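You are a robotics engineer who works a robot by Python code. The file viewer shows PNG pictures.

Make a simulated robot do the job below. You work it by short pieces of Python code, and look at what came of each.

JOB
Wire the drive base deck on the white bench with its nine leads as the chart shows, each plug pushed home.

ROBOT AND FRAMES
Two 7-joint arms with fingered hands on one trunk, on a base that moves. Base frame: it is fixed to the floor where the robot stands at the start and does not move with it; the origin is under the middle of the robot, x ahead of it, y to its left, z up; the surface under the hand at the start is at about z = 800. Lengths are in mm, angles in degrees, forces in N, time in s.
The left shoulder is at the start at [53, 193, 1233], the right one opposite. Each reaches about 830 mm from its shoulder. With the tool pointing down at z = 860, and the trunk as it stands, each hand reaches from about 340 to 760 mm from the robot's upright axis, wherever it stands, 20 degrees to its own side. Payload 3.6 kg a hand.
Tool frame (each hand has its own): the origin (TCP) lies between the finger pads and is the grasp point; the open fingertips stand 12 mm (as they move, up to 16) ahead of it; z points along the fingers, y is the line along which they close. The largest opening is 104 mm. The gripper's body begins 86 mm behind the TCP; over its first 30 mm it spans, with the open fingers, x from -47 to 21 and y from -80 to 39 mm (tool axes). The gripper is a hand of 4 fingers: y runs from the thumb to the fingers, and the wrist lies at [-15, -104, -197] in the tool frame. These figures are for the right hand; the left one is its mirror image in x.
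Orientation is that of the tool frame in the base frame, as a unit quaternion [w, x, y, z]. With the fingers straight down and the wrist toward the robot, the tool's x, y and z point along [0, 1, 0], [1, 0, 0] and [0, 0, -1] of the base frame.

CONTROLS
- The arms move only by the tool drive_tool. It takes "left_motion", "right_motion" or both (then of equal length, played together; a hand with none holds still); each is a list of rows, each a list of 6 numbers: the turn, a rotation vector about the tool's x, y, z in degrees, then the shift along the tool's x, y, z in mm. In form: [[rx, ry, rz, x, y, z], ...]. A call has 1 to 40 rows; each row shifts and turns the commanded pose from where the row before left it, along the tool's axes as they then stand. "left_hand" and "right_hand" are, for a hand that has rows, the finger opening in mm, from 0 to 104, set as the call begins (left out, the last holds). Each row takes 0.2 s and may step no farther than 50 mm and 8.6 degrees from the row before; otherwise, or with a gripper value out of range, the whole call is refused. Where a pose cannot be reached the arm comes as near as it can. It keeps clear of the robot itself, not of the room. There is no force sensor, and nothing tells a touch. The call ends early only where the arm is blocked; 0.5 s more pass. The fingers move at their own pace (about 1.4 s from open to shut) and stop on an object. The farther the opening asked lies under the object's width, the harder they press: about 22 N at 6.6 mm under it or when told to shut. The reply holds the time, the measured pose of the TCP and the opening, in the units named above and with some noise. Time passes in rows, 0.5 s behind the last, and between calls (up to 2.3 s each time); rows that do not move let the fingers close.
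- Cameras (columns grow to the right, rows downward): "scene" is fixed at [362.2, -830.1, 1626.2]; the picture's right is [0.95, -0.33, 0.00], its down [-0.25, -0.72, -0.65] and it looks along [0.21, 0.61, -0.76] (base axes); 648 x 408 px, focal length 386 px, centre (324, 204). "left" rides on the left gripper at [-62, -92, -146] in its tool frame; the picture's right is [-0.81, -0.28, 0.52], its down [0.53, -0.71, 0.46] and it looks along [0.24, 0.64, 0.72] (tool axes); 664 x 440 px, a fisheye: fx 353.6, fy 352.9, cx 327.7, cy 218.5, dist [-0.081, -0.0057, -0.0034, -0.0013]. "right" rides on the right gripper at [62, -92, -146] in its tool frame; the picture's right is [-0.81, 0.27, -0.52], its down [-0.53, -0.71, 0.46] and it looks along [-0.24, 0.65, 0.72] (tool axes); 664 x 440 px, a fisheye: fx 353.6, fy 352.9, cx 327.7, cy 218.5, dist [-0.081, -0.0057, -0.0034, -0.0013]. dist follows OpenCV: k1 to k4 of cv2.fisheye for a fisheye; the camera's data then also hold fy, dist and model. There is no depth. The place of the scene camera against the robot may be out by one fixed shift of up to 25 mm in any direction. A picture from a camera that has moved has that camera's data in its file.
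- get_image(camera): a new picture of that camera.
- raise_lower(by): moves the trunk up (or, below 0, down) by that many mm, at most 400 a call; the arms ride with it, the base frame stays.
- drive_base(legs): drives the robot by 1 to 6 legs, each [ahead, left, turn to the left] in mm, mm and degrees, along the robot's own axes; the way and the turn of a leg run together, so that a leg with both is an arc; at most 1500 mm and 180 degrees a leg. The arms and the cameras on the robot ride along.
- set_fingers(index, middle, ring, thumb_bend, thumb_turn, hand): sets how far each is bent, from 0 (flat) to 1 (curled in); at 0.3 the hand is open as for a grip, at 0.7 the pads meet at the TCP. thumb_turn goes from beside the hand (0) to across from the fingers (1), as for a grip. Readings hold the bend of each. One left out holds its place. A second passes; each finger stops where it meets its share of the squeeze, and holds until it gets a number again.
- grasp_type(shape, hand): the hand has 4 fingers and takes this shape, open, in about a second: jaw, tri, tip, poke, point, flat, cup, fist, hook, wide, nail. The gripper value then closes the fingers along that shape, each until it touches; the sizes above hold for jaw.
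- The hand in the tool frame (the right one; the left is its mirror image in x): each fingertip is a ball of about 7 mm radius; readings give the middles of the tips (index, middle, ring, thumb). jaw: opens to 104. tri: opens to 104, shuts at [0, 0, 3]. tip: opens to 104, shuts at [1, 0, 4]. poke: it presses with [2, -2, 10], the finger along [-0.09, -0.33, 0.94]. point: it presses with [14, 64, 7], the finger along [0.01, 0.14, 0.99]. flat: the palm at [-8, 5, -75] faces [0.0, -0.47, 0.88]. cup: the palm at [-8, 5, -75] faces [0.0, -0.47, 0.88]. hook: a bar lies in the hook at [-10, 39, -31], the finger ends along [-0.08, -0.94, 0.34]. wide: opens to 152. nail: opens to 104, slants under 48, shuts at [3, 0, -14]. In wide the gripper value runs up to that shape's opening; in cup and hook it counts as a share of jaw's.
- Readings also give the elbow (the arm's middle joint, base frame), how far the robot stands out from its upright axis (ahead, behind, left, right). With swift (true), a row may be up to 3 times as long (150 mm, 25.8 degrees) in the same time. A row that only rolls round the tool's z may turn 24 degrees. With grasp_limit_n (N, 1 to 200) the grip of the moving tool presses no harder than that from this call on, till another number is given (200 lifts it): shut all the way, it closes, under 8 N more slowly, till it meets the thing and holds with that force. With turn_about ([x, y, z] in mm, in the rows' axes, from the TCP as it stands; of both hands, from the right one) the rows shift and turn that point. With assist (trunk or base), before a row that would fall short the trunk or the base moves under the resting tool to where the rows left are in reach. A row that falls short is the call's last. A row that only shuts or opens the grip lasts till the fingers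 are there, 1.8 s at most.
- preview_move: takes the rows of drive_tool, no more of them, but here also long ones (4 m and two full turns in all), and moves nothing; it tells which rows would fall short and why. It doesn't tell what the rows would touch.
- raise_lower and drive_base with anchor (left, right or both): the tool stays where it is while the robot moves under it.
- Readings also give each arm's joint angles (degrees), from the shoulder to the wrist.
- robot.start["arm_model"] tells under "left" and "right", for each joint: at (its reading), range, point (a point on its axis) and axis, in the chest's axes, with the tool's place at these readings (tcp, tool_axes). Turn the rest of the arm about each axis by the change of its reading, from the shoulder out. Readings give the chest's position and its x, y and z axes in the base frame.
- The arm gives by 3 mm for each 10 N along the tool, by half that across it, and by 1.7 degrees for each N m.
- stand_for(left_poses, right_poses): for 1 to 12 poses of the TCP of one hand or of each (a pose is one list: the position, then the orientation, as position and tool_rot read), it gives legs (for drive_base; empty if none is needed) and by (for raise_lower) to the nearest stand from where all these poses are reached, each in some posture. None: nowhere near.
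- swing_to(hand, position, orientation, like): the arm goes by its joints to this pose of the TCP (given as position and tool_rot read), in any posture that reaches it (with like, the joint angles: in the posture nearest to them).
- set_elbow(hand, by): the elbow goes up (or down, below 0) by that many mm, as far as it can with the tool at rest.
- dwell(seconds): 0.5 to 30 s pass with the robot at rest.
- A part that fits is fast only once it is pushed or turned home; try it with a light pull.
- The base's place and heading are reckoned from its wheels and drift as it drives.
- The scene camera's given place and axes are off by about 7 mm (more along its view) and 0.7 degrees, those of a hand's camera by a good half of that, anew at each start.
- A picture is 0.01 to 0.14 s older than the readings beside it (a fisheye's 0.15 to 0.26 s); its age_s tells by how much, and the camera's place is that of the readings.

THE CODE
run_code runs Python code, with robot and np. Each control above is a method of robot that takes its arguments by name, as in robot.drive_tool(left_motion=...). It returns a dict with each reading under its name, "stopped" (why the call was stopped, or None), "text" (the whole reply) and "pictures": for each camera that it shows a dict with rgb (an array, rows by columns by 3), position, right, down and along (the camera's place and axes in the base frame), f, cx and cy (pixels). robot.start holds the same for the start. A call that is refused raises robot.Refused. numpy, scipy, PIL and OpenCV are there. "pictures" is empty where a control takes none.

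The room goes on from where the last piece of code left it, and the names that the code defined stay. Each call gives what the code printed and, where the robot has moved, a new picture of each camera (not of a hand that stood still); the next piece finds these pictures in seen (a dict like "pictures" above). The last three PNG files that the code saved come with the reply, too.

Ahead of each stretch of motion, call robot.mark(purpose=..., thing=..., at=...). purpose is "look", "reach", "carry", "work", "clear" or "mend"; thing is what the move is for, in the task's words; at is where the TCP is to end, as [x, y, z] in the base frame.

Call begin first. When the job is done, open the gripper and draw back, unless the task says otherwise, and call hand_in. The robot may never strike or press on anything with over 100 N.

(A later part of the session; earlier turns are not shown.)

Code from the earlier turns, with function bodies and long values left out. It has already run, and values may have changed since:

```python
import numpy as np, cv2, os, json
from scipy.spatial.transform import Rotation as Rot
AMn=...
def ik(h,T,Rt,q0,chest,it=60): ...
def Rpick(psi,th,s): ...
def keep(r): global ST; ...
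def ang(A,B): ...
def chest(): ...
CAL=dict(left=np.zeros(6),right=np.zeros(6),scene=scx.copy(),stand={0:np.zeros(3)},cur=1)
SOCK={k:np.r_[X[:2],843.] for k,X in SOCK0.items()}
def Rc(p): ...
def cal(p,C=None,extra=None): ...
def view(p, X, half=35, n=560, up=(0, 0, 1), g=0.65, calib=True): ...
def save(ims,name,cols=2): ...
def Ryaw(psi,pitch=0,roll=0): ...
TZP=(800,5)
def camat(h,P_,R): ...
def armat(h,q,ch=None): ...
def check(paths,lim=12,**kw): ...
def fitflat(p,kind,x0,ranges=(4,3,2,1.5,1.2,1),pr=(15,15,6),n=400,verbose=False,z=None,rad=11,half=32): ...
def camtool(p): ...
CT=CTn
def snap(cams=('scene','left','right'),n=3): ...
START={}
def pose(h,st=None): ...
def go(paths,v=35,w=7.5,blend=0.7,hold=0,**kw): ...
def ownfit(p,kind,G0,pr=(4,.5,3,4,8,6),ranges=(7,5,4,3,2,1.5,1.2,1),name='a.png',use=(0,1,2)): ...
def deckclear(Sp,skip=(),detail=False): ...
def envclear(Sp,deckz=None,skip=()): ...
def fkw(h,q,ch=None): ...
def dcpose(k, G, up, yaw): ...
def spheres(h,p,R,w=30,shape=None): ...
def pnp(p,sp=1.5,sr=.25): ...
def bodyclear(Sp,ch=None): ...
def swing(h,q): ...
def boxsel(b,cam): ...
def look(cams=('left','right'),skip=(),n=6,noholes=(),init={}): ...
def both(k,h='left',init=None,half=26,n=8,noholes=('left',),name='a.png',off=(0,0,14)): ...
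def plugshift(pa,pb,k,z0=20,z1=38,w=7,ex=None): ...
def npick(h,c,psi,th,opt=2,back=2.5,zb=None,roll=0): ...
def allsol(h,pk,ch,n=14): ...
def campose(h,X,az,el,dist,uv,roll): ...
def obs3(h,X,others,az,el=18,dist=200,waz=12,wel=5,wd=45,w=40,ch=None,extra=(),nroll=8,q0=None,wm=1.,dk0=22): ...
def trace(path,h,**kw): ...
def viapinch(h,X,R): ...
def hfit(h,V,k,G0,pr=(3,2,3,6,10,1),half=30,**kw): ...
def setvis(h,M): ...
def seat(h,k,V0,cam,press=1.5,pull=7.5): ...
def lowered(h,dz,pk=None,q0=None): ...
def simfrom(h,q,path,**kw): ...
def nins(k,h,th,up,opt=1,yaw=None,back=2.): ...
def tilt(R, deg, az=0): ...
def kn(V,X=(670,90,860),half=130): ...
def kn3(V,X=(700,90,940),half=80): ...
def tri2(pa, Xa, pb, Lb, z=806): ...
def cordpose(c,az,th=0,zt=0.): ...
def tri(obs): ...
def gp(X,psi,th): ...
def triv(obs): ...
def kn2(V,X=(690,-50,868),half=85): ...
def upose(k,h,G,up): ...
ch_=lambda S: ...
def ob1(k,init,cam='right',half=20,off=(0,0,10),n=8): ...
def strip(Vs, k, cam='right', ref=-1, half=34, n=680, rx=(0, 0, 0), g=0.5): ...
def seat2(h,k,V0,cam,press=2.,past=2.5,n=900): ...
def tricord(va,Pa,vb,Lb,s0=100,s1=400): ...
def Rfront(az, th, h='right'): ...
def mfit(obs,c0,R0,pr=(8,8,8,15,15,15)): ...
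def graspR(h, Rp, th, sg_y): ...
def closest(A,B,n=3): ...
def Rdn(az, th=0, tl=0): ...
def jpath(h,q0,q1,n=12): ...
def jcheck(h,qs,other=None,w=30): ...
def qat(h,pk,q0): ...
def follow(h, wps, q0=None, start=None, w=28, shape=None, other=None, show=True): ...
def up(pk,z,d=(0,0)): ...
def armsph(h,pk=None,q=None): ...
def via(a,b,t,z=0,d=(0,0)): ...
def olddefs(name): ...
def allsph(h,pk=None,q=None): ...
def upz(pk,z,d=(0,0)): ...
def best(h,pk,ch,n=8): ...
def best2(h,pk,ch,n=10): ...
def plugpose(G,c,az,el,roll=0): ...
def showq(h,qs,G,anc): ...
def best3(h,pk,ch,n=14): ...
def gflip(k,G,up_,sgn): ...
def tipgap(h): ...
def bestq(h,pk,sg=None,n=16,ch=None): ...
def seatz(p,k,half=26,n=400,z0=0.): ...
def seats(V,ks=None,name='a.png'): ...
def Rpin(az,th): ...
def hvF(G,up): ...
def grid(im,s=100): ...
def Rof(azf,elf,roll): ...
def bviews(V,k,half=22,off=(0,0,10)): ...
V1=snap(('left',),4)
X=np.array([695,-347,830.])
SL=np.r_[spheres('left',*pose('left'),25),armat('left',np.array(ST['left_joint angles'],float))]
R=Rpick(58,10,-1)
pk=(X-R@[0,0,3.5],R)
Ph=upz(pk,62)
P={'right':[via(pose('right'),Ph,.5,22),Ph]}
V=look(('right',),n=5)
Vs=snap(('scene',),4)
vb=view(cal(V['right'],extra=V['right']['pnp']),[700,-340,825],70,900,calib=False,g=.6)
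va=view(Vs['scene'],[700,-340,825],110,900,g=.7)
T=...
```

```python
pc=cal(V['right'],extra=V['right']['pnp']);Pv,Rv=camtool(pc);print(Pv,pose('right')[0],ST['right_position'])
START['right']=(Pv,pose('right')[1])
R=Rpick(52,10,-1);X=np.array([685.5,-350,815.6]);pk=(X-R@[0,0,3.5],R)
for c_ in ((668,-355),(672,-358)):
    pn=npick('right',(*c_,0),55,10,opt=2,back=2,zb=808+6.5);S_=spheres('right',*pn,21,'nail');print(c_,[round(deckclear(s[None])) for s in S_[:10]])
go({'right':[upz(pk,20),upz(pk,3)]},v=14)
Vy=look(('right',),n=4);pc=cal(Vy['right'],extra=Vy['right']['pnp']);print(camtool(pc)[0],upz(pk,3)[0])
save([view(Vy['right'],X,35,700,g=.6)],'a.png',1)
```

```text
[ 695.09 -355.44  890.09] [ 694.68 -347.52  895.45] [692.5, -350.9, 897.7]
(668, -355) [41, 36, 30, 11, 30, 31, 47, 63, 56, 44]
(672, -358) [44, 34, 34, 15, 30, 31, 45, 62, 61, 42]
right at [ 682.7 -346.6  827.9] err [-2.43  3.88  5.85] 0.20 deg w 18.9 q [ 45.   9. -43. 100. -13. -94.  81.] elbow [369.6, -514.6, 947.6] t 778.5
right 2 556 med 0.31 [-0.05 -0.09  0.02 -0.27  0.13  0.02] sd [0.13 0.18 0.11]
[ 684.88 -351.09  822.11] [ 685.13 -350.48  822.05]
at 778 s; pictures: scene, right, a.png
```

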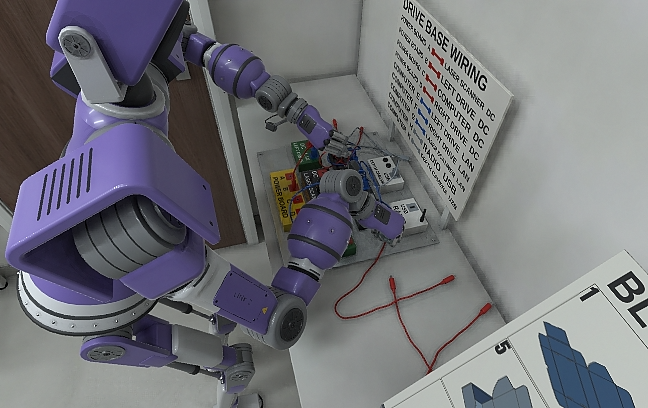

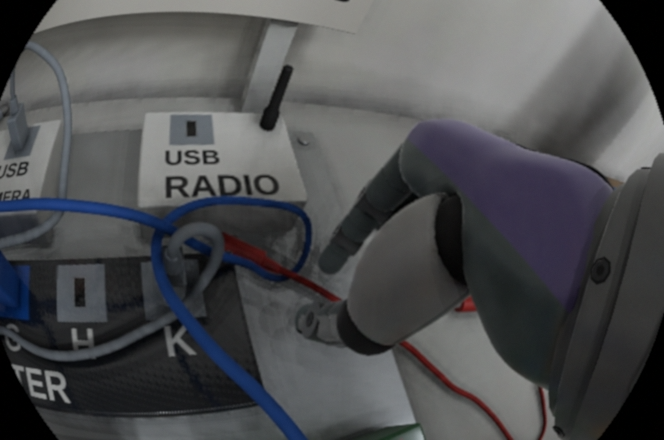

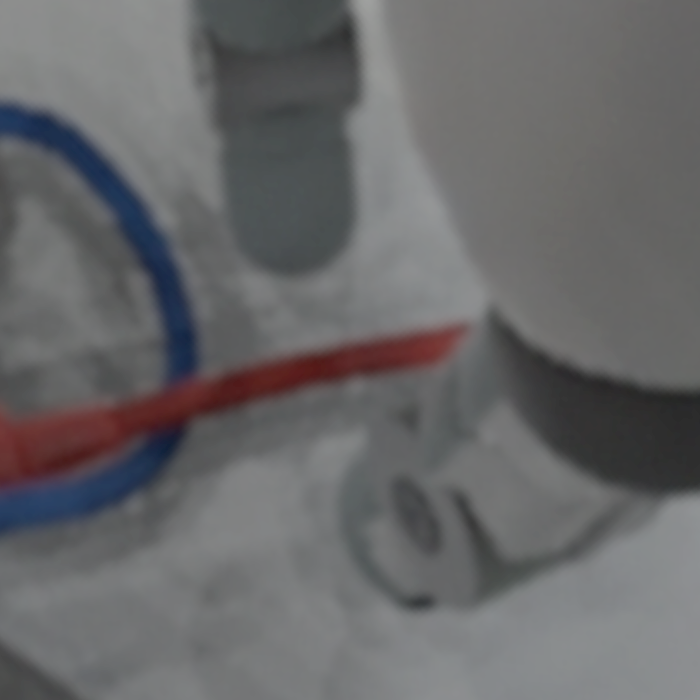

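```python
go({'right':[upz(pk,-1.5,(-0.5,0.5))]},v=3)
r=keep(robot.drive_tool(right_motion=[[0]*6],right_hand=0));print(tipgap('right'),ST['right_fingertips'])
robot.mark(purpose='carry',thing='red lead R1 plug out of the blue loop',at=[642,-395,822])
P_,R_=pose('right');go({'right':[(P_+[-3,-4,22],R_)]},v=10);print(tipgap('right'))
Vy=snap(('right',),3);save([view(Vy['right'],X+[10,15,15],55,700,g=.6)],'a.png',1)
```

```text
right at [ 683.3 -346.6  824.4] err [-1.33  3.38  6.85] 0.20 deg w 18.9 q [ 44.   9. -43. 100. -14. -94.  81.] elbow [367.8, -519.6, 947.6] t 779.8
10.6 [[1.6, 5.8, 4.9], [-8.6, -2.9, -46.6], [-25.0, -6.6, -56.8], [-0.2, -4.5, 3.2]]
right at [ 679.9 -351.1  845.6] err [-1.73  2.88  6.05] 0.20 deg w 0.0 q [ 45.  10. -43. 103. -12. -98.  80.] elbow [374.8, -522.8, 952.9] t 782.8
11.0
at 783 s; pictures: scene, right, a.png
```

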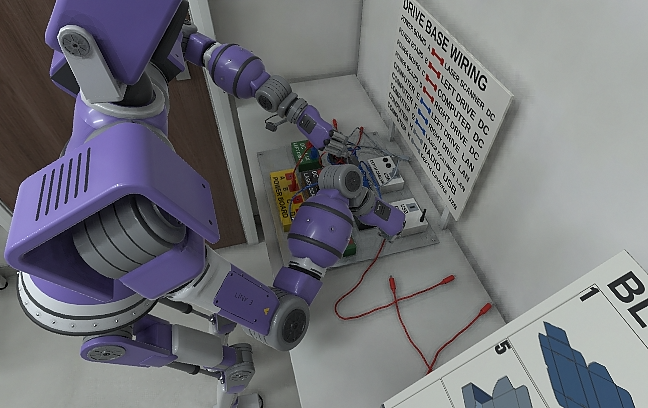

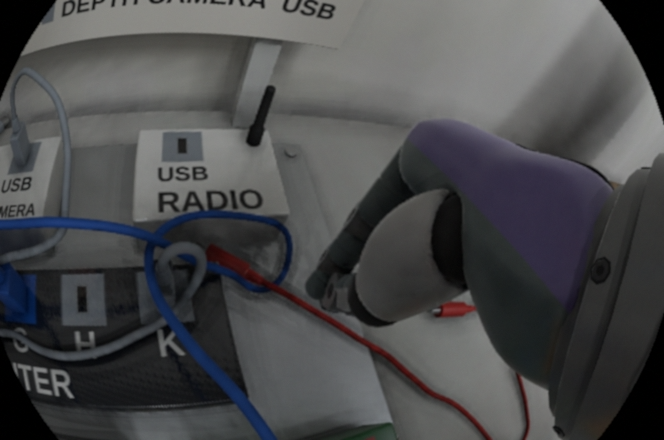

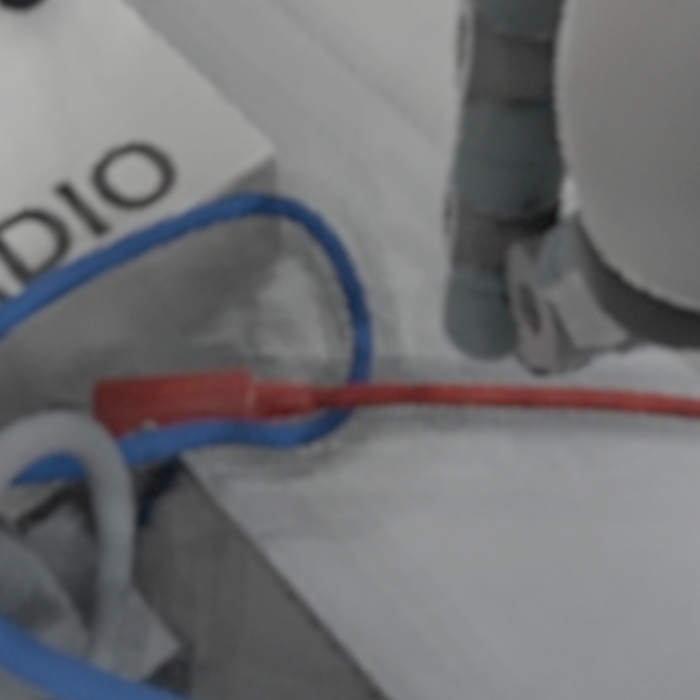

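```python
robot.mark(purpose='mend',thing='slide red lead R1 out of the blue loop',at=[646,-384,818])
X=np.array([687.5,-348,814.]);pk=(X-R@[0,0,3.5],R)
go({'right':[upz(pk,8),upz(pk,-0.5)]},v=8,right_hand=11)
r=keep(robot.drive_tool(right_motion=[[0]*6],right_hand=0));print(tipgap('right'),ST['right_fingertips'])
go({'right':[upz(pk,-3)]},v=3)
go({'right':[upz(pk,-3,(-20,-19))]},v=6)
Vy=snap(('right',),3);save([view(Vy['right'],X+[0,0,0],55,700,g=.6)],'a.png',1);print(tipgap('right'))
```

```text
right at [ 685.5 -345.5  823.6] err [-1.63  2.98  6.65] 0.20 deg w 9.3 q [ 45.   9. -44.  99. -13. -94.  81.] elbow [371.2, -517.2, 951.7] t 785.1
7.4 [[2.7, 4.3, 3.0], [-8.5, -3.3, -49.4], [-25.5, -7.1, -57.0], [0.2, -2.4, 1.2]]
right at [ 684.  -344.8  820.8] err [-3.13  3.68  6.35] 0.20 deg w 0.0 q [ 45.   9. -44.  98. -13. -93.  81.] elbow [369.3, -515.7, 948.9] t 787.3
right at [ 666.2 -364.5  820.6] err [-0.93  2.98  6.15] 0.20 deg w 0.0 q [ 41.  13. -43. 104. -13. -94.  81.] elbow [353.1, -536.3, 946.1] t 789.0
17.3
at 789 s; pictures: scene, right, a.png
```

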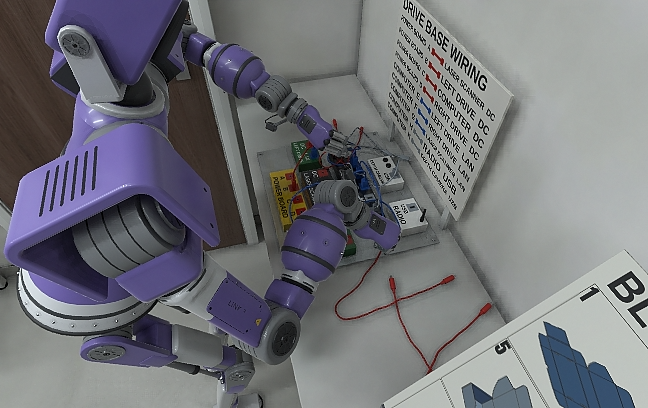

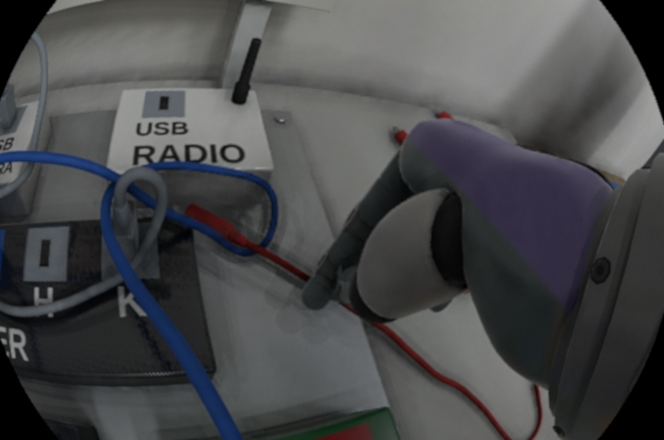

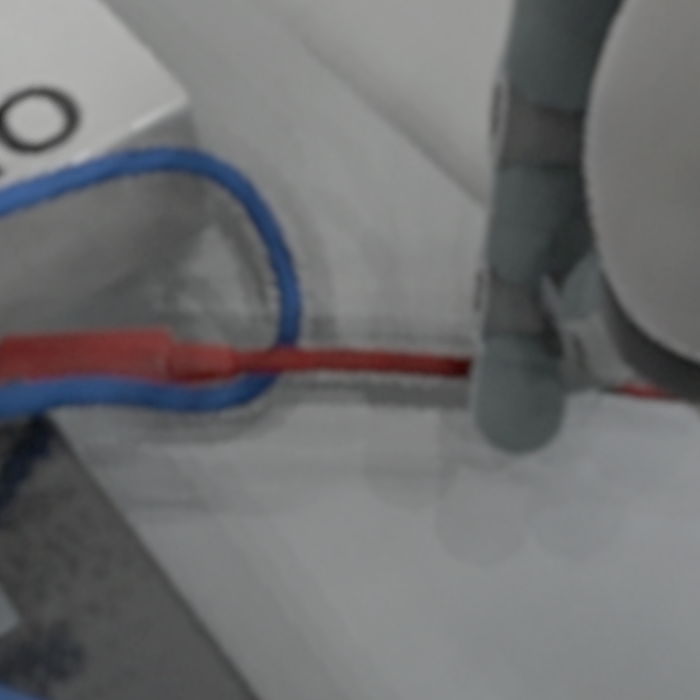

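```python
def toolv(p):
    h=p['cam'];Q=pnp(p);Rv=Rc(Q)@Rot.from_rotvec(np.radians(CAL[h][:3])).as_matrix().T;Pv=Q['position']-Rv@CAL[h][3:];Rv=Rv@CT[h][1].T;return Pv-Rv@CT[h][0],Rv
Vy=look(('right',),n=4);print(toolv(Vy['right'])[0],camtool(Vy['right'])[0],ST['right_position'],CAL['right'])
START['right']=(toolv(Vy['right'])[0],pose('right')[1]);P_,R_=pose('right')
X=np.array([688.5,-346.5,814.3]);pk=(X-R@[0,0,3.5],R)
go({'right':[(P_+[0,0,7],R_)]},v=7,right_hand=13)
go({'right':[upz(pk,11),upz(pk,-0.5)]},v=9,blend=.4)
Vy=look(('right',),n=4);print(toolv(Vy['right'])[0],pk[0])
save([view(Vy['right'],X,35,700,g=.6)],'a.png',1)
```

```text
right 2 521 med 0.48 [-0.18 -0.11 -0.2   0.82  1.65 -0.61] sd [0.15 0.18 0.16]
[ 666.6  -363.84  820.5 ] [ 665.78 -364.84  820.76] [666.2, -364.5, 820.6] [ 0.17 -0.21  0.24  1.74  1.91  6.63]
right at [ 664.7 -364.9  828.9] err [-1.9  -1.06  1.4 ] 0.20 deg w 10.7 q [ 41.  12. -42. 105. -13. -95.  80.] elbow [353.9, -534.9, 946.8] t 790.0
right at [ 686.9 -346.2  819.2] err [-1.23  0.78  1.95] 0.20 deg w 10.8 q [ 45.   9. -44.  98. -13. -93.  82.] elbow [372.7, -521.8, 949.8] t 791.6
right 2 512 med 0.34 [ 0.   -0.04  0.01  0.69 -0.69 -1.68] sd [0.12 0.16 0.13]
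[ 687.46 -347.76  817.52] [ 688.13 -346.98  817.75]
at 792 s; pictures: scene, right, a.png
```

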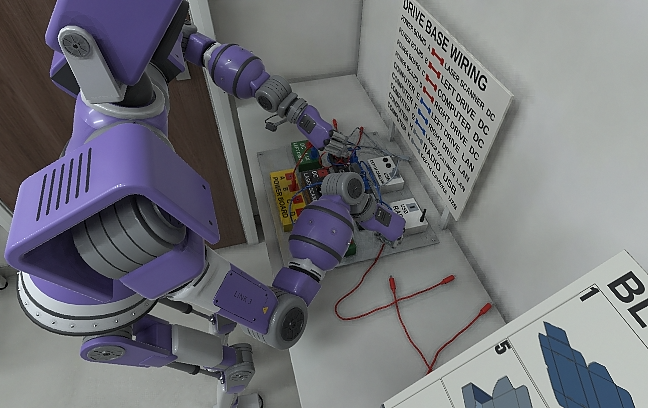

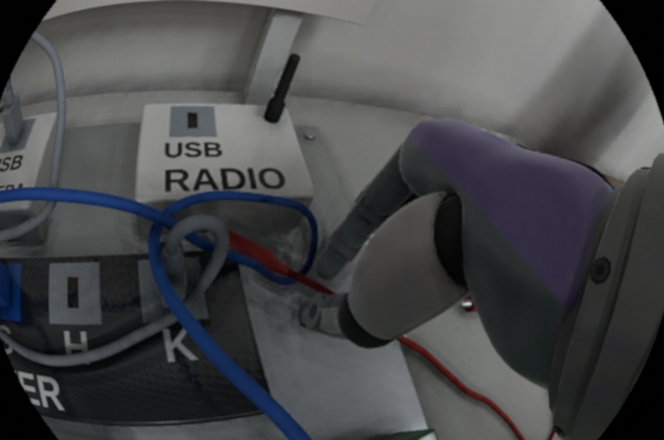

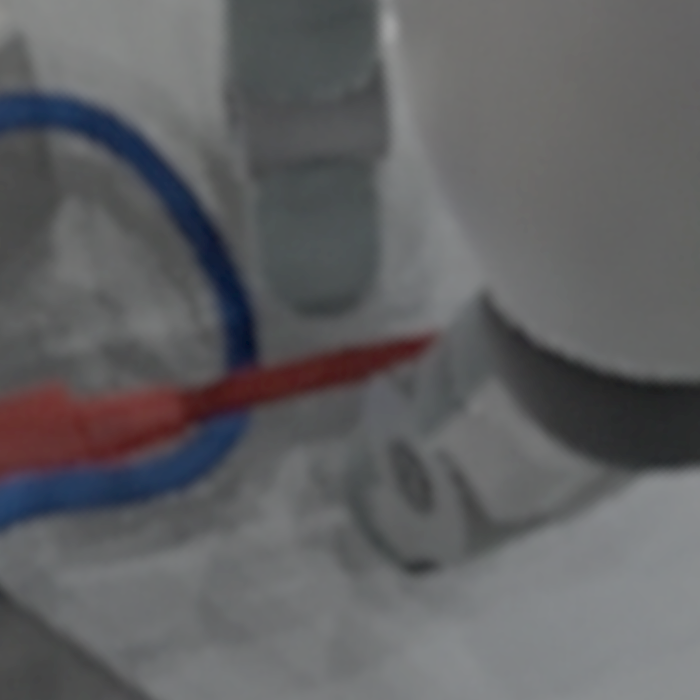

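```python
go({'right':[upz(pk,-4)]},v=2)
Vy=snap(('right',),3);im1=view(Vy['right'],X,35,700,g=.6)
r=keep(robot.drive_tool(right_motion=[[0]*6],right_hand=0));print(tipgap('right'),ST['right_fingertips'],ST['right_position'])
Vy=snap(('right',),3);save([im1,view(Vy['right'],X,35,700,g=.6)],'a.png',2)
```

```text
right at [ 686.4 -346.4  816.8] err [-1.73  0.58  3.05] 0.32 deg w 11.9 q [ 45.   9. -44.  98. -13. -92.  82.] elbow [371.6, -517.0, 950.6] t 792.9
14.7 [[2.4, 4.3, 4.2], [-9.7, -3.6, -46.9], [-24.5, -6.7, -55.2], [-0.2, -10.1, 5.1]] [686.1, -346.3, 820.5]
at 796 s; pictures: scene, right, a.png
```

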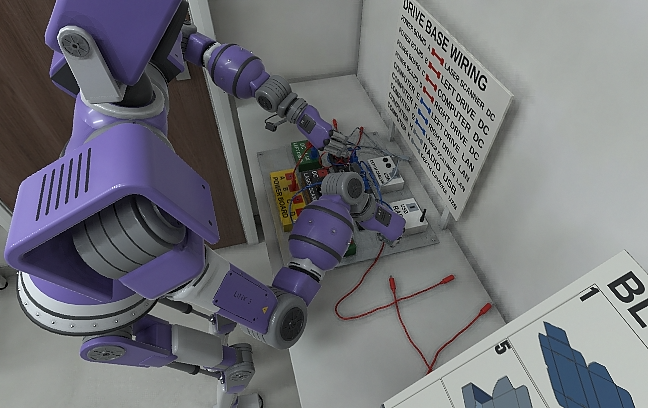

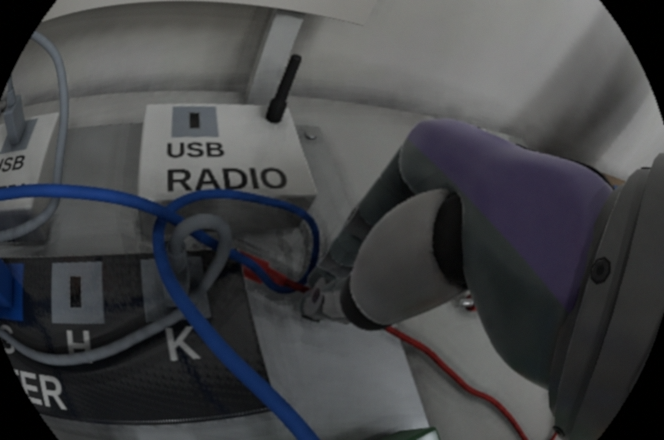

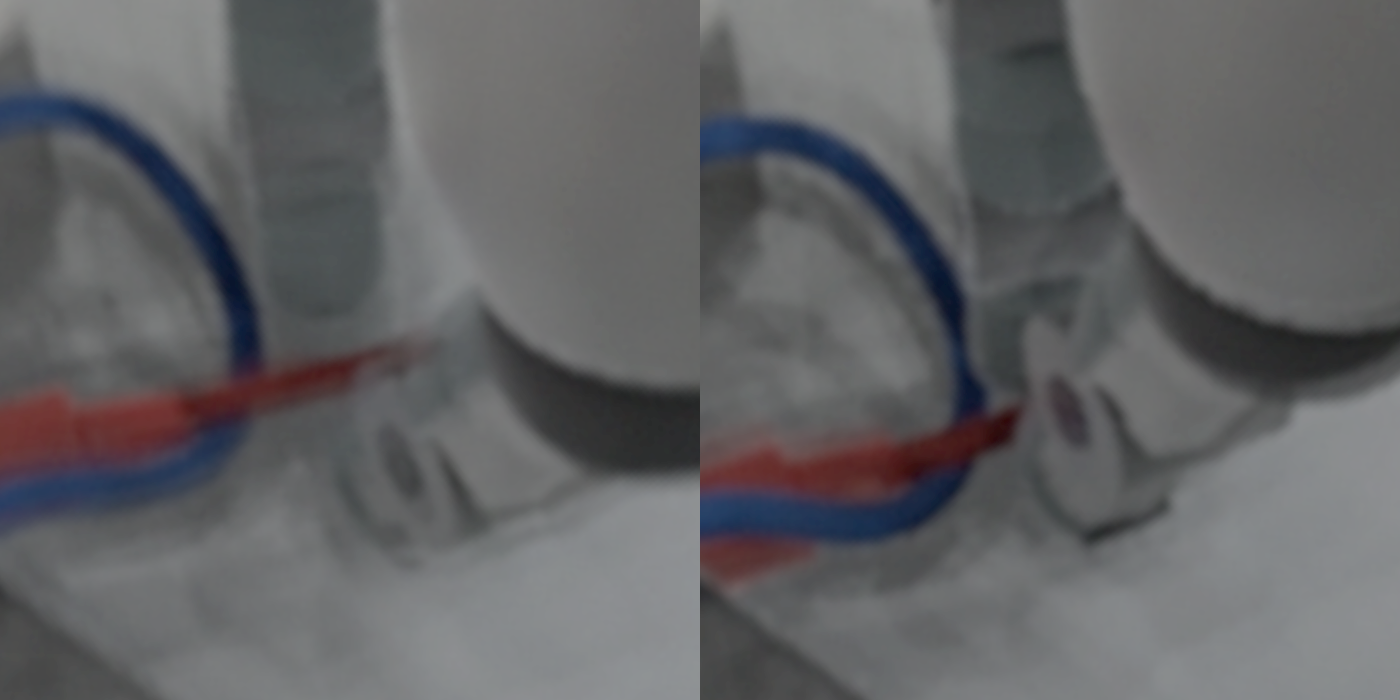

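```python
robot.mark(purpose='carry',thing='red lead R1 plug out of the blue loop',at=[646,-386,822])
go({'right':[upz(pk,12,(2,-3)),upz(pk,16,(-18,-20)),upz(pk,12,(-38,-38))]},v=9);print(tipgap('right'))
Vy=snap(('right',),3);save([view(Vy['right'],[675,-350,815],60,800,g=.6)],'a.png',1)
```

```text
right at [ 647.5 -385.5  829.9] err [-2.63 -0.52  0.15] 0.24 deg w 0.0 q [ 39.  17. -42. 111. -12. -96.  81.] elbow [340.1, -559.4, 943.5] t 798.1
13.7
at 798 s; pictures: scene, right, a.png
```

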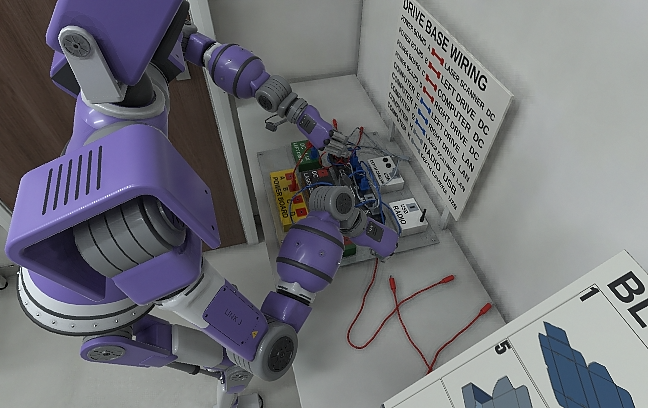

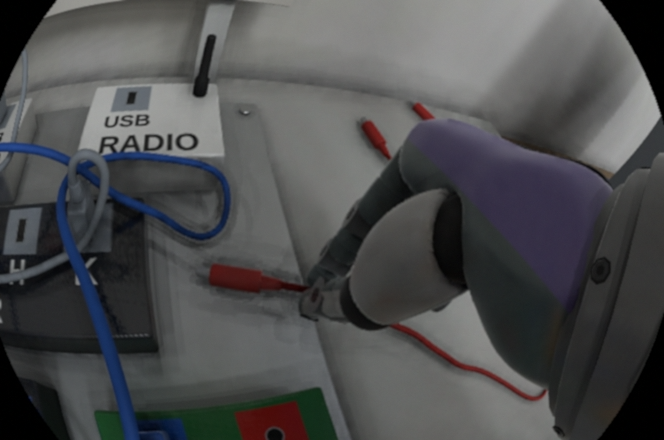

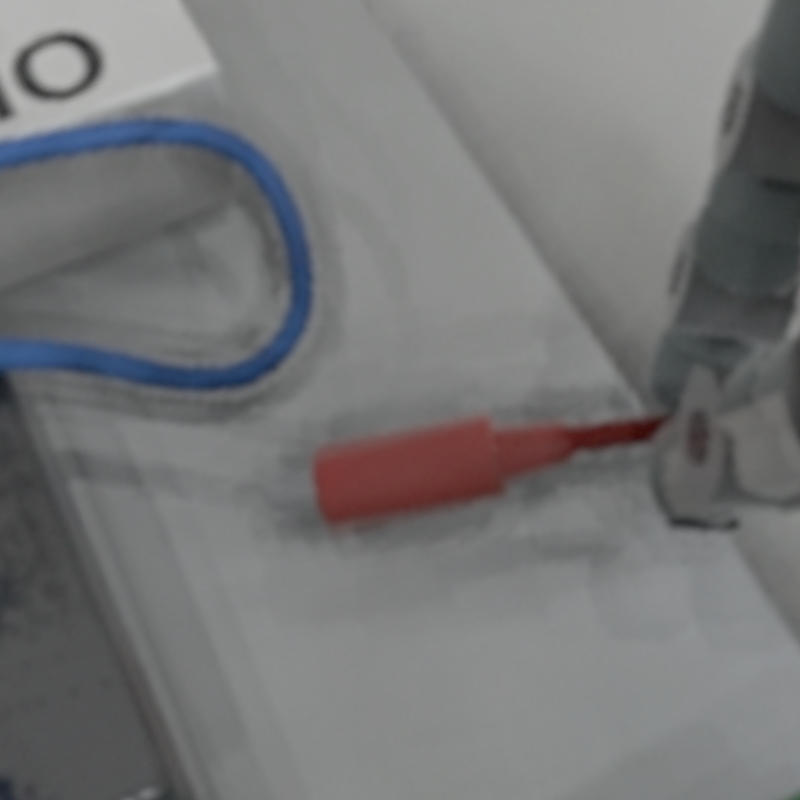

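```python
P_,R_=pose('right');go({'right':[(P_+[8,-7,-12],R_)]},v=6)
r=keep(robot.drive_tool(right_motion=[[0]*6],right_hand=14))
pn=npick('right',(671,-352,0),70,12,opt=2,back=2,zb=808+6.5)
robot.mark(purpose='reach',thing='red plug of lead R1 for RIGHT DRIVE DC',at=pn[0].round().tolist())
P_,R_=pose('right');go({'right':[(P_+[0,0,18],R_),upz(pn,52)]},v=18)
r=keep(robot.grasp_type(shape='nail',hand='right'))
V=look(('right',),n=5)
x,im,c=fitflat(V['right'],'DC',(671,-352,70),z=808+5.7,n=640);print(x);save([im],'a.png',1)
```

```text
right at [ 656.  -392.2  818.4] err [-2.13 -0.22  0.65] 0.28 deg w 0.0 q [ 39.  17. -41. 108. -11. -93.  81.] elbow [340.1, -561.4, 944.2] t 799.6
right at [ 669.  -354.7  851.9] err [-1.96 -0.25  0.29] 0.42 deg w 17.1 q [ 44.  19. -42. 111.   0. -87.  69.] elbow [361.4, -570.6, 957.8] t 802.4
right 2 702 med 0.28 [-0.08 -0.1  -0.12  0.09  0.86 -0.96] sd [0.16 0.19 0.17]
[ 674.78 -353.73   59.34]
at 803 s; pictures: scene, right, a.png
```

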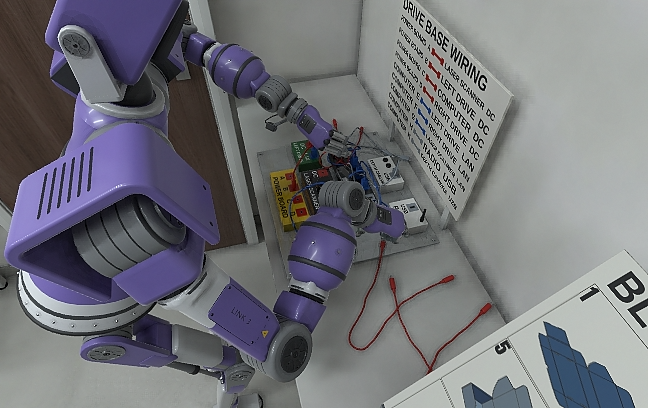

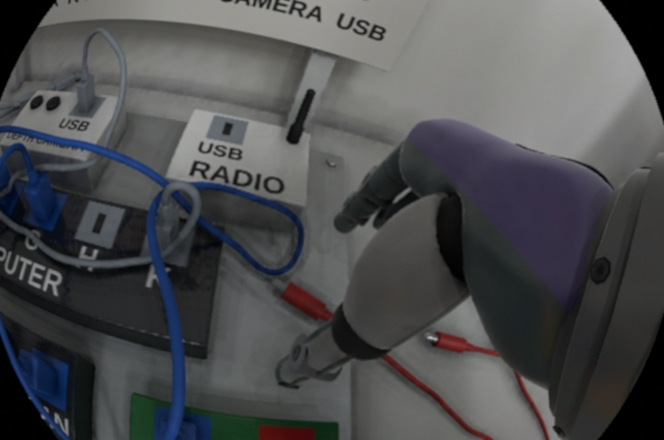

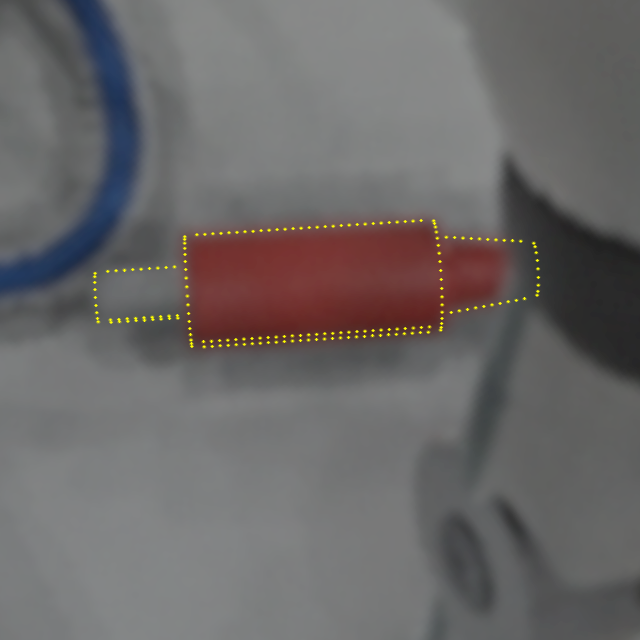

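```python
PT=806.
x,im,c=fitflat(V['right'],'DC',(674.8,-353.7,59.3),z=PT+5.7,n=640,rad=0);print(x)
pn=npick('right',(x[0],x[1],0),x[2],12,opt=2,back=2,zb=PT+6.5);G0=(pn[1].T@(c-pn[0]),pn[1].T@Ryaw(x[2]))
S_=spheres('right',*pn,21,'nail');print([round(deckclear(s[None])) for s in S_[:10]])
START['right']=camtool(V['right'])
go({'right':[upz(pn,26),upz(pn,22)]},v=8,w=3,right_hand=21,hold=1)
go({'right':[pn]},v=7)
Vy=look(('right',),n=4);print(toolv(Vy['right'])[0],pn[0],ST['right_fingertips'])
save([view(Vy['right'],c,35,700,g=.6)],'a.png',1)
```

```text
[ 675.76 -354.18   59.28]
[41, 28, 32, 17, 22, 24, 39, 55, 61, 36]
right at [ 676.6 -356.2  820.8] err [1.34 0.37 1.19] 0.36 deg w 21.3 q [ 42.  15. -43. 104.  -8. -88.  77.] elbow [357.5, -548.0, 950.3] t 805.4
right at [ 677.1 -356.7  799.1] err [ 1.84 -0.13  1.49] 0.36 deg w 20.0 q [ 41.  14. -43. 101.  -9. -84.  78.] elbow [349.7, -547.7, 945.0] t 806.7
right 2 534 med 0.45 [-0.17 -0.03 -0.25 -0.38  1.48  2.97] sd [0.12 0.14 0.14]
[ 676.74 -356.16  802.15] [ 675.26 -356.57  797.61] [[3.0, 17.1, -12.4], [-9.1, -2.3, -47.0], [-24.9, -6.4, -54.9], [3.3, -18.9, -15.1]]
at 807 s; pictures: scene, right, a.png
```

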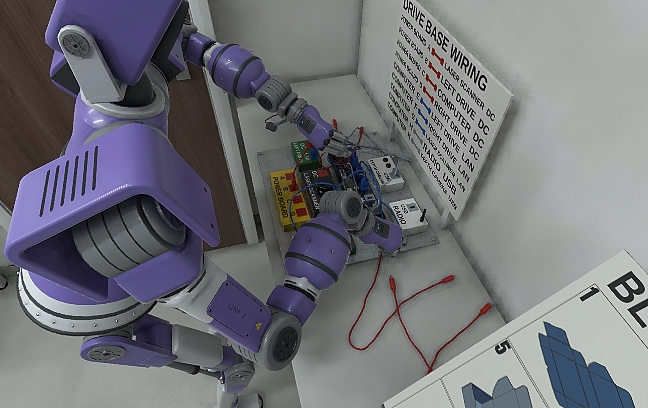

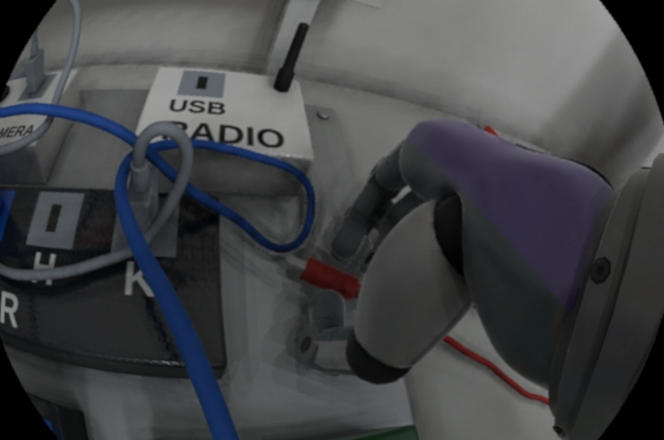

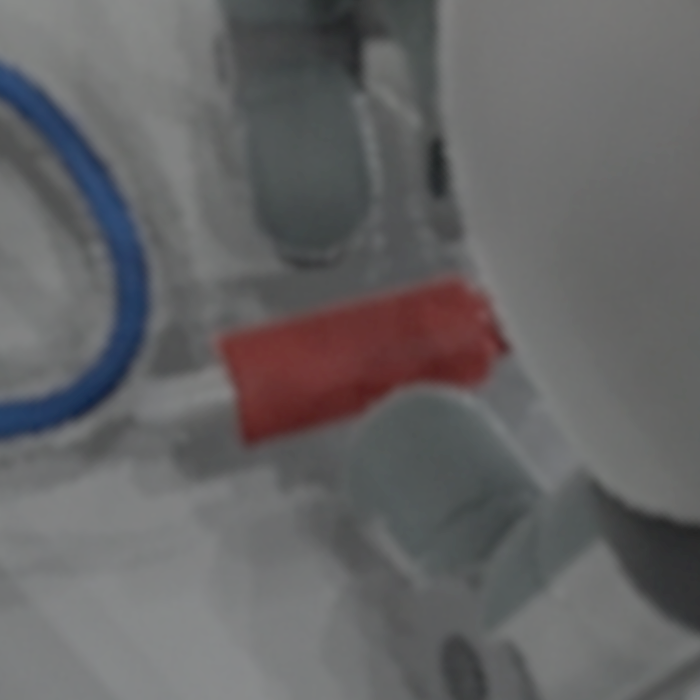

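```python
go({'right':[upz(pn,-2.5,(-0.8,0))]},v=2)
r=keep(robot.drive_tool(right_motion=[[0]*6],right_hand=0,grasp_limit_n=200));print(ST['right_gripper_width'],tipgap('right'),ST['right_fingertips'],ST['right_position'])
P_,R_=pose('right');go({'right':[(P_+[0,0,16],R_)]},v=8);print(ST['right_gripper_width'],tipgap('right'),ST['right_fingertips'])
Vy=snap(('right',),5);G=ownfit(Vy['right'],'DC',G0,pr=(4,1,3,6,8,.1),use=(0,2));print(G0[0],G0[1][:,0])
```

```text
right at [ 676.6 -356.3  798.6] err [2.14 0.27 3.49] 0.17 deg w 21.2 q [ 41.  15. -43. 101.  -9. -84.  78.] elbow [348.6, -543.7, 945.2] t 807.8
12.0 24.0 [[3.8, 10.9, -13.7], [-9.1, -2.3, -47.0], [-24.9, -6.4, -54.9], [3.4, -13.0, -15.3]] [676.1, -356.6, 798.9]
right at [ 673.4 -356.9  811.7] err [-1.06 -0.33  0.59] 0.36 deg w 5.9 q [ 41.  15. -42. 103.  -9. -86.  77.] elbow [352.8, -546.5, 945.6] t 809.8
5.9 21.7 [[4.3, 9.3, -13.4], [-9.3, -3.2, -56.6], [-25.1, -6.5, -64.6], [2.9, -12.2, -15.9]]
x [ 0.54  2.12 -0.57  1.71  1.66  0.  ] 
sd [0.11 0.41 0.62 0.59 0.83 0.1 ] inl [49] med res 0.36
G [  5.6   -2.92 -12.63] axis [ 0.97 -0.03  0.24] y [-0.03 -1.   -0.01]
[  5.19  -0.8  -13.3 ] [0.98 0.   0.21]
at 810 s; pictures: scene, right, a.png
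```

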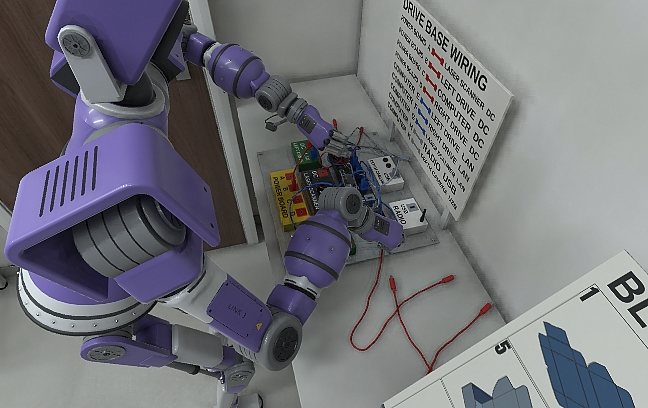

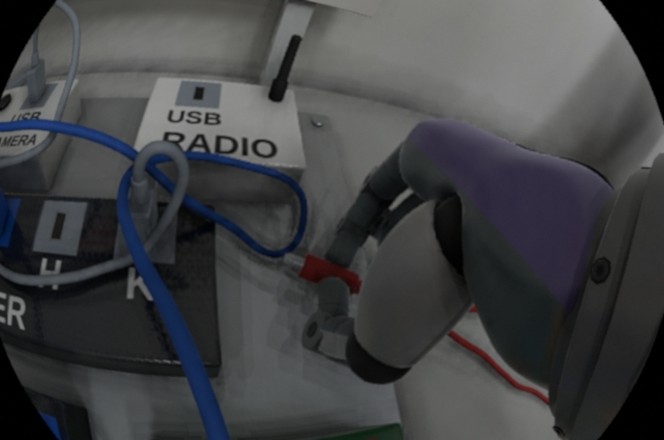

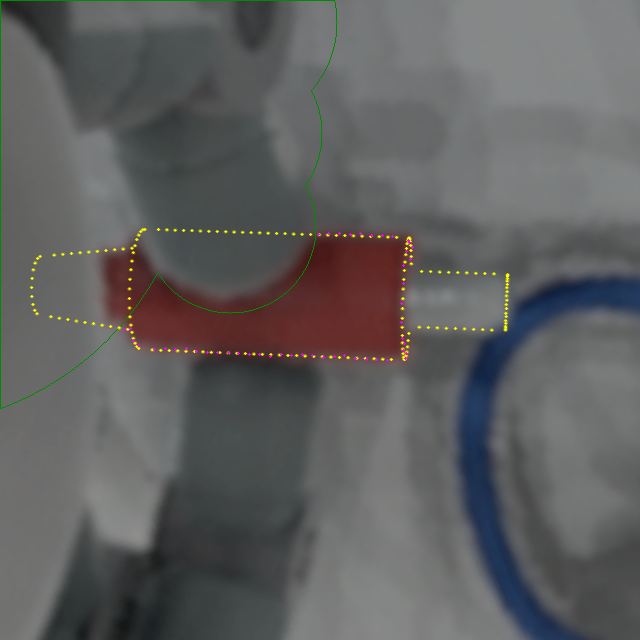

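```python
G=(np.array([5.5,-1.6,-13.2]),G[1]);SLn=np.r_[spheres('left',*pose('left'),25),armat('left',np.array(ST['left_joint angles'],float))]
for yw in (80,95,110,130):
    hv=dcpose('RDDC',G,13,yw);h0=dcpose('RDDC',G,-9.2,yw);a=upz(pose('right'),45)
    car=[a,via(a,upz(hv,35),.5,35,(0,-25)),upz(hv,35),hv,h0]
    print(yw,hv[0].round(),'cam',camat('right',*h0)['position'].round(),end=' ');follow('right',car,w=6,shape='nail',other=SLn)
```

```text
Traceback (most recent call last):
  File "code521", line 5, in <module>
    print(yw,hv[0].round(),'cam',camat('right',*h0)['position'].round(),end=' ');follow('right',car,w=6,shape='nail',other=SLn)
                                 ~~~~~^^^^^^^^^^^^^
  File "code28", line 23, in camat
    M=R@CT[h][1];p={k:V1[h][k] for k in('f','fy','cx','cy','dist','model','cam')};p.update(position=P_+R@CT[h][0],right=M[:,0],down=M[:,1],along=M[:,2],stand=CAL['cur']);return p
                      ~~^^^
KeyError: 'right'
at 810 s; pictures: none, as the robot has not moved
```

```python
V1={'left':V1['left'],'right':Vy['right']}
for yw in (80,95,110,130):
    hv=dcpose('RDDC',G,13,yw);h0=dcpose('RDDC',G,-9.2,yw);a=upz(pose('right'),45)
    car=[a,via(a,upz(hv,35),.5,35,(0,-25)),upz(hv,35),hv,h0]
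    print(yw,hv[0].round(),'cam',camat('right',*h0)['position'].round(),end=' ');follow('right',car,w=6,shape='nail',other=SLn)
import types
gl=set()
for n,f in list(globals().items()):
    if isinstance(f,types.FunctionType) and f.__code__.co_filename.startswith('code'): gl|={x for x in f.__code__.co_names if x in globals() and not callable(globals()[x]) and not isinstance(globals()[x],types.ModuleType)}
print(sorted(gl))
```

```text
80 [ 598. -336.  876.] cam [ 429. -399.  826.] n 23 err 0.1 margin 16 {'poster': -1, 'bench': 0, 'deck': 1} body 116 other 73 q [ 56  42 -98 116 -59 -57  23] elbow [ 365. -675. 1019.]
95 [ 598. -332.  876.] cam [ 450. -437.  826.] n 24 err 0.1 margin 15 {'poster': -3, 'bench': 0, 'deck': 6} body 130 other 74 q [ 53  49 -90 115 -70 -34  32] elbow [ 344. -705. 1036.]
110 [ 597. -329.  876.] cam [ 481. -468.  826.] n 26 err 0.3 margin 15 {'poster': 10, 'bench': 0, 'deck': 7} body 130 other 74 q [  52   53  -83  111 -109  -16   70] elbow [ 339. -719. 1049.]
130 [ 594. -325.  876.] cam [ 533. -495.  826.] n 28 err 0.2 margin 8 {'poster': -27, 'bench': 0, 'deck': 8} body 130 other 74 q [  76   52 -106  100 -156  -30  124] elbow [ 398. -715. 1096.]
['AM', 'AMn', 'BOX', 'C0', 'CAL', 'CT', 'CTn', 'DIM', 'DZ', 'EX', 'EY', 'FULL', 'HM', 'KIND', 'LM', 'LOG', 'MOD', 'NAMES', 'NP', 'OBS', 'PL0', 'PS_', 'PZ', 'RK', 'SKIP', 'SOCK', 'SOCK0', 'ST', 'STAND', 'START', 'T', 'TZ', 'TZP', 'V1', 'YAW', 'c_', 'ch', 'cp0', 'line', 'name', 'othL', 'qo', 'qr', 'qs', 'rng', 'robot', 'roll', 'rs', 'x', 'z']
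at 810 s; pictures: none, as the robot has not moved
```

```python
print(TZP,AMn['right']['rng'].round().tolist())
for yw in (85,95,105):
    h0=dcpose('RDDC',G,-9.2,yw)
    for seed in ([37,50,-60,134,-10,-39,-18],[25,35,-50,130,-10,-39,-18],[45,50,-75,125,-40,-40,10]):
        q,e,pts=ik('right',*h0,np.array(seed,float),chest(),60);al=np.r_[spheres('right',*h0,6,'nail'),armat('right',q)]
        print(yw,q.round(),'e %.1f'%e,pts[3].round(),{k:v for k,v in envclear(al).items() if v<60},'body %.0f'%bodyclear(al[:21],chest()))
```

```text
(800, 5) [[-66.0, 170.0], [-23.0, 147.0], [-147.0, 147.0], [2.0, 144.0], [-164.0, 164.0], [-115.0, 115.0], [-172.0, 172.0]]
85 [ 16.  34. -47. 116. -54. -20.  -7.] e 0.0 [ 219. -644.  959.] {'bench': 0, 'deck': 4} body 127
85 [ 11.  30. -40. 116. -44. -15. -20.] e 0.0 [ 197. -625.  951.] {'bench': 0, 'deck': 4} body 117
85 [ 37.  44. -74. 116. -63. -38.  16.] e 0.0 [ 301. -682.  996.] {'poster': 52, 'bench': 0, 'deck': 4} body 157
95 [ 18.  39. -45. 115. -44.  -8. -12.] e 0.0 [ 232. -666.  973.] {'bench': 0, 'deck': 6} body 157
95 [ 16.  37. -43. 115. -33.  -7. -25.] e 0.0 [ 224. -660.  969.] {'bench': 0, 'deck': 6} body 154
95 [ 37.  48. -71. 115. -69. -24.  24.] e 0.1 [ 299. -699. 1010.] {'poster': 50, 'bench': 0, 'deck': 6} body 182
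105 [ 24.  44. -49. 113. -33.   2. -18.] e 0.0 [ 257. -688.  991.] {'bench': 0, 'deck': 7} body 192
105 [ 24.  44. -49. 113. -23.   2. -28.] e 0.0 [ 259. -689.  993.] {'bench': 0, 'deck': 7} body 192
105 [  34.   49.  -63.  113. -101.   -8.   55.] e 0.1 [ 290. -705. 1013.] {'poster': 59, 'bench': 0, 'deck': 7} body 204
at 810 s; pictures: none, as the robot has not moved
```

```python
hv=dcpose('RDDC',G,13,88);a=upz(pose('right'),70,(-10,-25))
qa=qat('right',a,ST['right_joint angles']);qh=qat('right',upz(hv,40),[20,36,-50,118,-52,-22,-5])
qs_=jpath('right',qa,qh,12)
for q in qs_[::2]:
    P_,R_=fkw('right',q);al=np.r_[spheres('right',P_,R_,6,'nail'),armat('right',q)];tp=P_+R_@(G[0]+22*G[1][:,0]);print(P_.round(),'tip',tp.round(),{k:v for k,v in envclear(al).items() if v<60},'body %.0f'%bodyclear(al[:21],chest()))
qi=qat('right',hv,qh);SR=np.r_[spheres('right',*hv,6,'nail'),armat('right',qi)]
oL=obs3('left',SOCK['RDDC']+[0,0,5],[SR],az=-55,el=25,dist=200,waz=15)
```

```text
q [ 43.  18. -38. 116.  -4. -98.  72.] err 0.1 elbow [ 360. -566.  956.]
q [ 27.  44. -56. 128. -39. -30. -12.] err 0.3 elbow [ 267. -687.  991.]
[ 664. -382.  881.] tip [ 675. -359.  895.] {} body 150
[ 672. -390.  880.] tip [ 674. -364.  889.] {} body 156
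[ 673. -394.  883.] tip [ 667. -366.  886.] {} body 163
[ 669. -390.  890.] tip [ 656. -365.  884.] {} body 159
[ 656. -378.  898.] tip [ 639. -360.  885.] {} body 154
[ 633. -359.  908.] tip [ 616. -350.  887.] {'deck': 42} body 149
[ 598. -334.  916.] tip [ 584. -335.  892.] {'deck': 26} body 143
q [ 21.  40. -52. 121. -49. -23.  -6.] err 0.1 elbow [ 245. -670.  976.]
J 0.5 az/el/d -56 25 202 uv [485. 144.] tcp [ 638. -280.  933.] cam [ 482. -183.  930.] q [ 32.  39. -43. 125.  19. -26. -39.] elbow [299.  79. 983.] env 105 deck 33 other 34 body 175 turn 9
J 0.5 az/el/d -56 25 202 uv [480.  96.] tcp [ 647. -262.  937.] cam [ 481. -184.  930.] q [ 27.  34. -38. 127.   7. -31. -38.] elbow [278.  60. 965.] env 105 deck 37 other 40 body 159 turn 13
J 0.5 az/el/d -57 25 202 uv [483. 140.] tcp [ 639. -279.  932.] cam [ 484. -182.  930.] q [ 32.  39. -43. 125.  18. -26. -40.] elbow [300.  79. 983.] env 105 deck 33 other 35 body 175 turn 8
at 810 s; pictures: none, as the robot has not moved
```

```python
robot.mark(purpose='carry',thing='red plug of lead R1 to RIGHT DRIVE DC',at=hv[0].round().tolist())
go({'right':[upz(pose('right'),30,(-3,-6)),a]},v=22)
swing('right',qh);print(ST['right_gripper_width'],tipgap('right'))
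OL=upz(oL[2],8,(0,8))
P={'left':[via(pose('left'),OL,.5,12),OL],'right':[via(pose('right'),hv,.5),hv]}
if check(P): go(P,v=25,left_hand=12)
V=both('RDDC','right',half=26,name='b.png',off=(0,0,14),noholes=('right',));M=hfit('right',V,'RDDC',G,pr=(3,2,3,6,10,.1))
```

```text
right at [ 665.6 -382.7  882.3] err [ 1.14 -1.13  1.19] 0.32 deg w 5.9 q [ 44.  18. -38. 116.  -4. -98.  72.] elbow [364.9, -568.8, 955.6] t 811.5
stopped None q [ 26.  44. -54. 128. -39. -29. -13.] pos [598.5, -335.1, 916.9] elbow [262.8, -682.9, 990.1] t 814.4
4.9 20.1
left max err 0.3 q end [ 27.  37. -38. 128.   7. -31. -36.] elbow [282.  71. 972.] wrist [ 470. -143. 1024.]
  clear {'left': 170, 'door': 54, 'back': 222, 'chart': 181, 'poster': 435, 'bench': 113, 'deck': 45} q6 max 31 worst elbow y 191
right max err 0.2 q end [ 20.  40. -51. 121. -48. -22.  -8.] elbow [ 241. -668.  974.] wrist [ 407. -434.  934.]
  clear {'left': 700, 'door': 612, 'back': 285, 'chart': 244, 'poster': 90, 'bench': 23, 'deck': 10} q6 max 29 worst elbow y -710
rows 6 between arms 50
left at [ 646.8 -254.4  943.6] err [-0.13 -0.46 -1.56] 0.44 deg w 12.2 q [ 27.  37. -38. 128.   8. -31. -36.] elbow [281.3, 70.0, 974.5] t 816.3
right at [ 599.3 -332.9  875.5] err [ 0.83  1.06 -0.7 ] 0.50 deg w 4.8 q [ 21.  40. -51. 121. -47. -22.  -9.] elbow [241.4, -667.5, 974.4] t 816.3
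left 0 630 med 0.39 [ 0.19 -0.03  0.14 -1.13 -1.24  1.03] sd [0.11 0.13 0.2 ]
right 0 697 med 0.43 [ 0.33 -0.19  0.06  0.42  4.02 -0.17] sd [0.17 0.16 0.09]
left picture right [-0.84 -0.54  0.  ] elev 24 px/mm 15.0
right picture right [ 0.49 -0.87  0.  ] elev -1 px/mm 15.0
x [ 1.81  1.24 -1.41 -1.54 -6.7   0.  ] 
sd [0.11 0.17 0.24 0.61 0.69 0.1 ] inl [41, 10] med res 0.33
tip-socket [-0.27  3.23 10.56] lean x,y deg [-6.7   1.84] yaw -88.1 | G [  6.89  -2.89 -11.41] axis [ 0.99 -0.    0.12] vis-kin [ 0.06  2.84 -0.09]
at 816 s; pictures: scene, right, left, b.png, a.png
```

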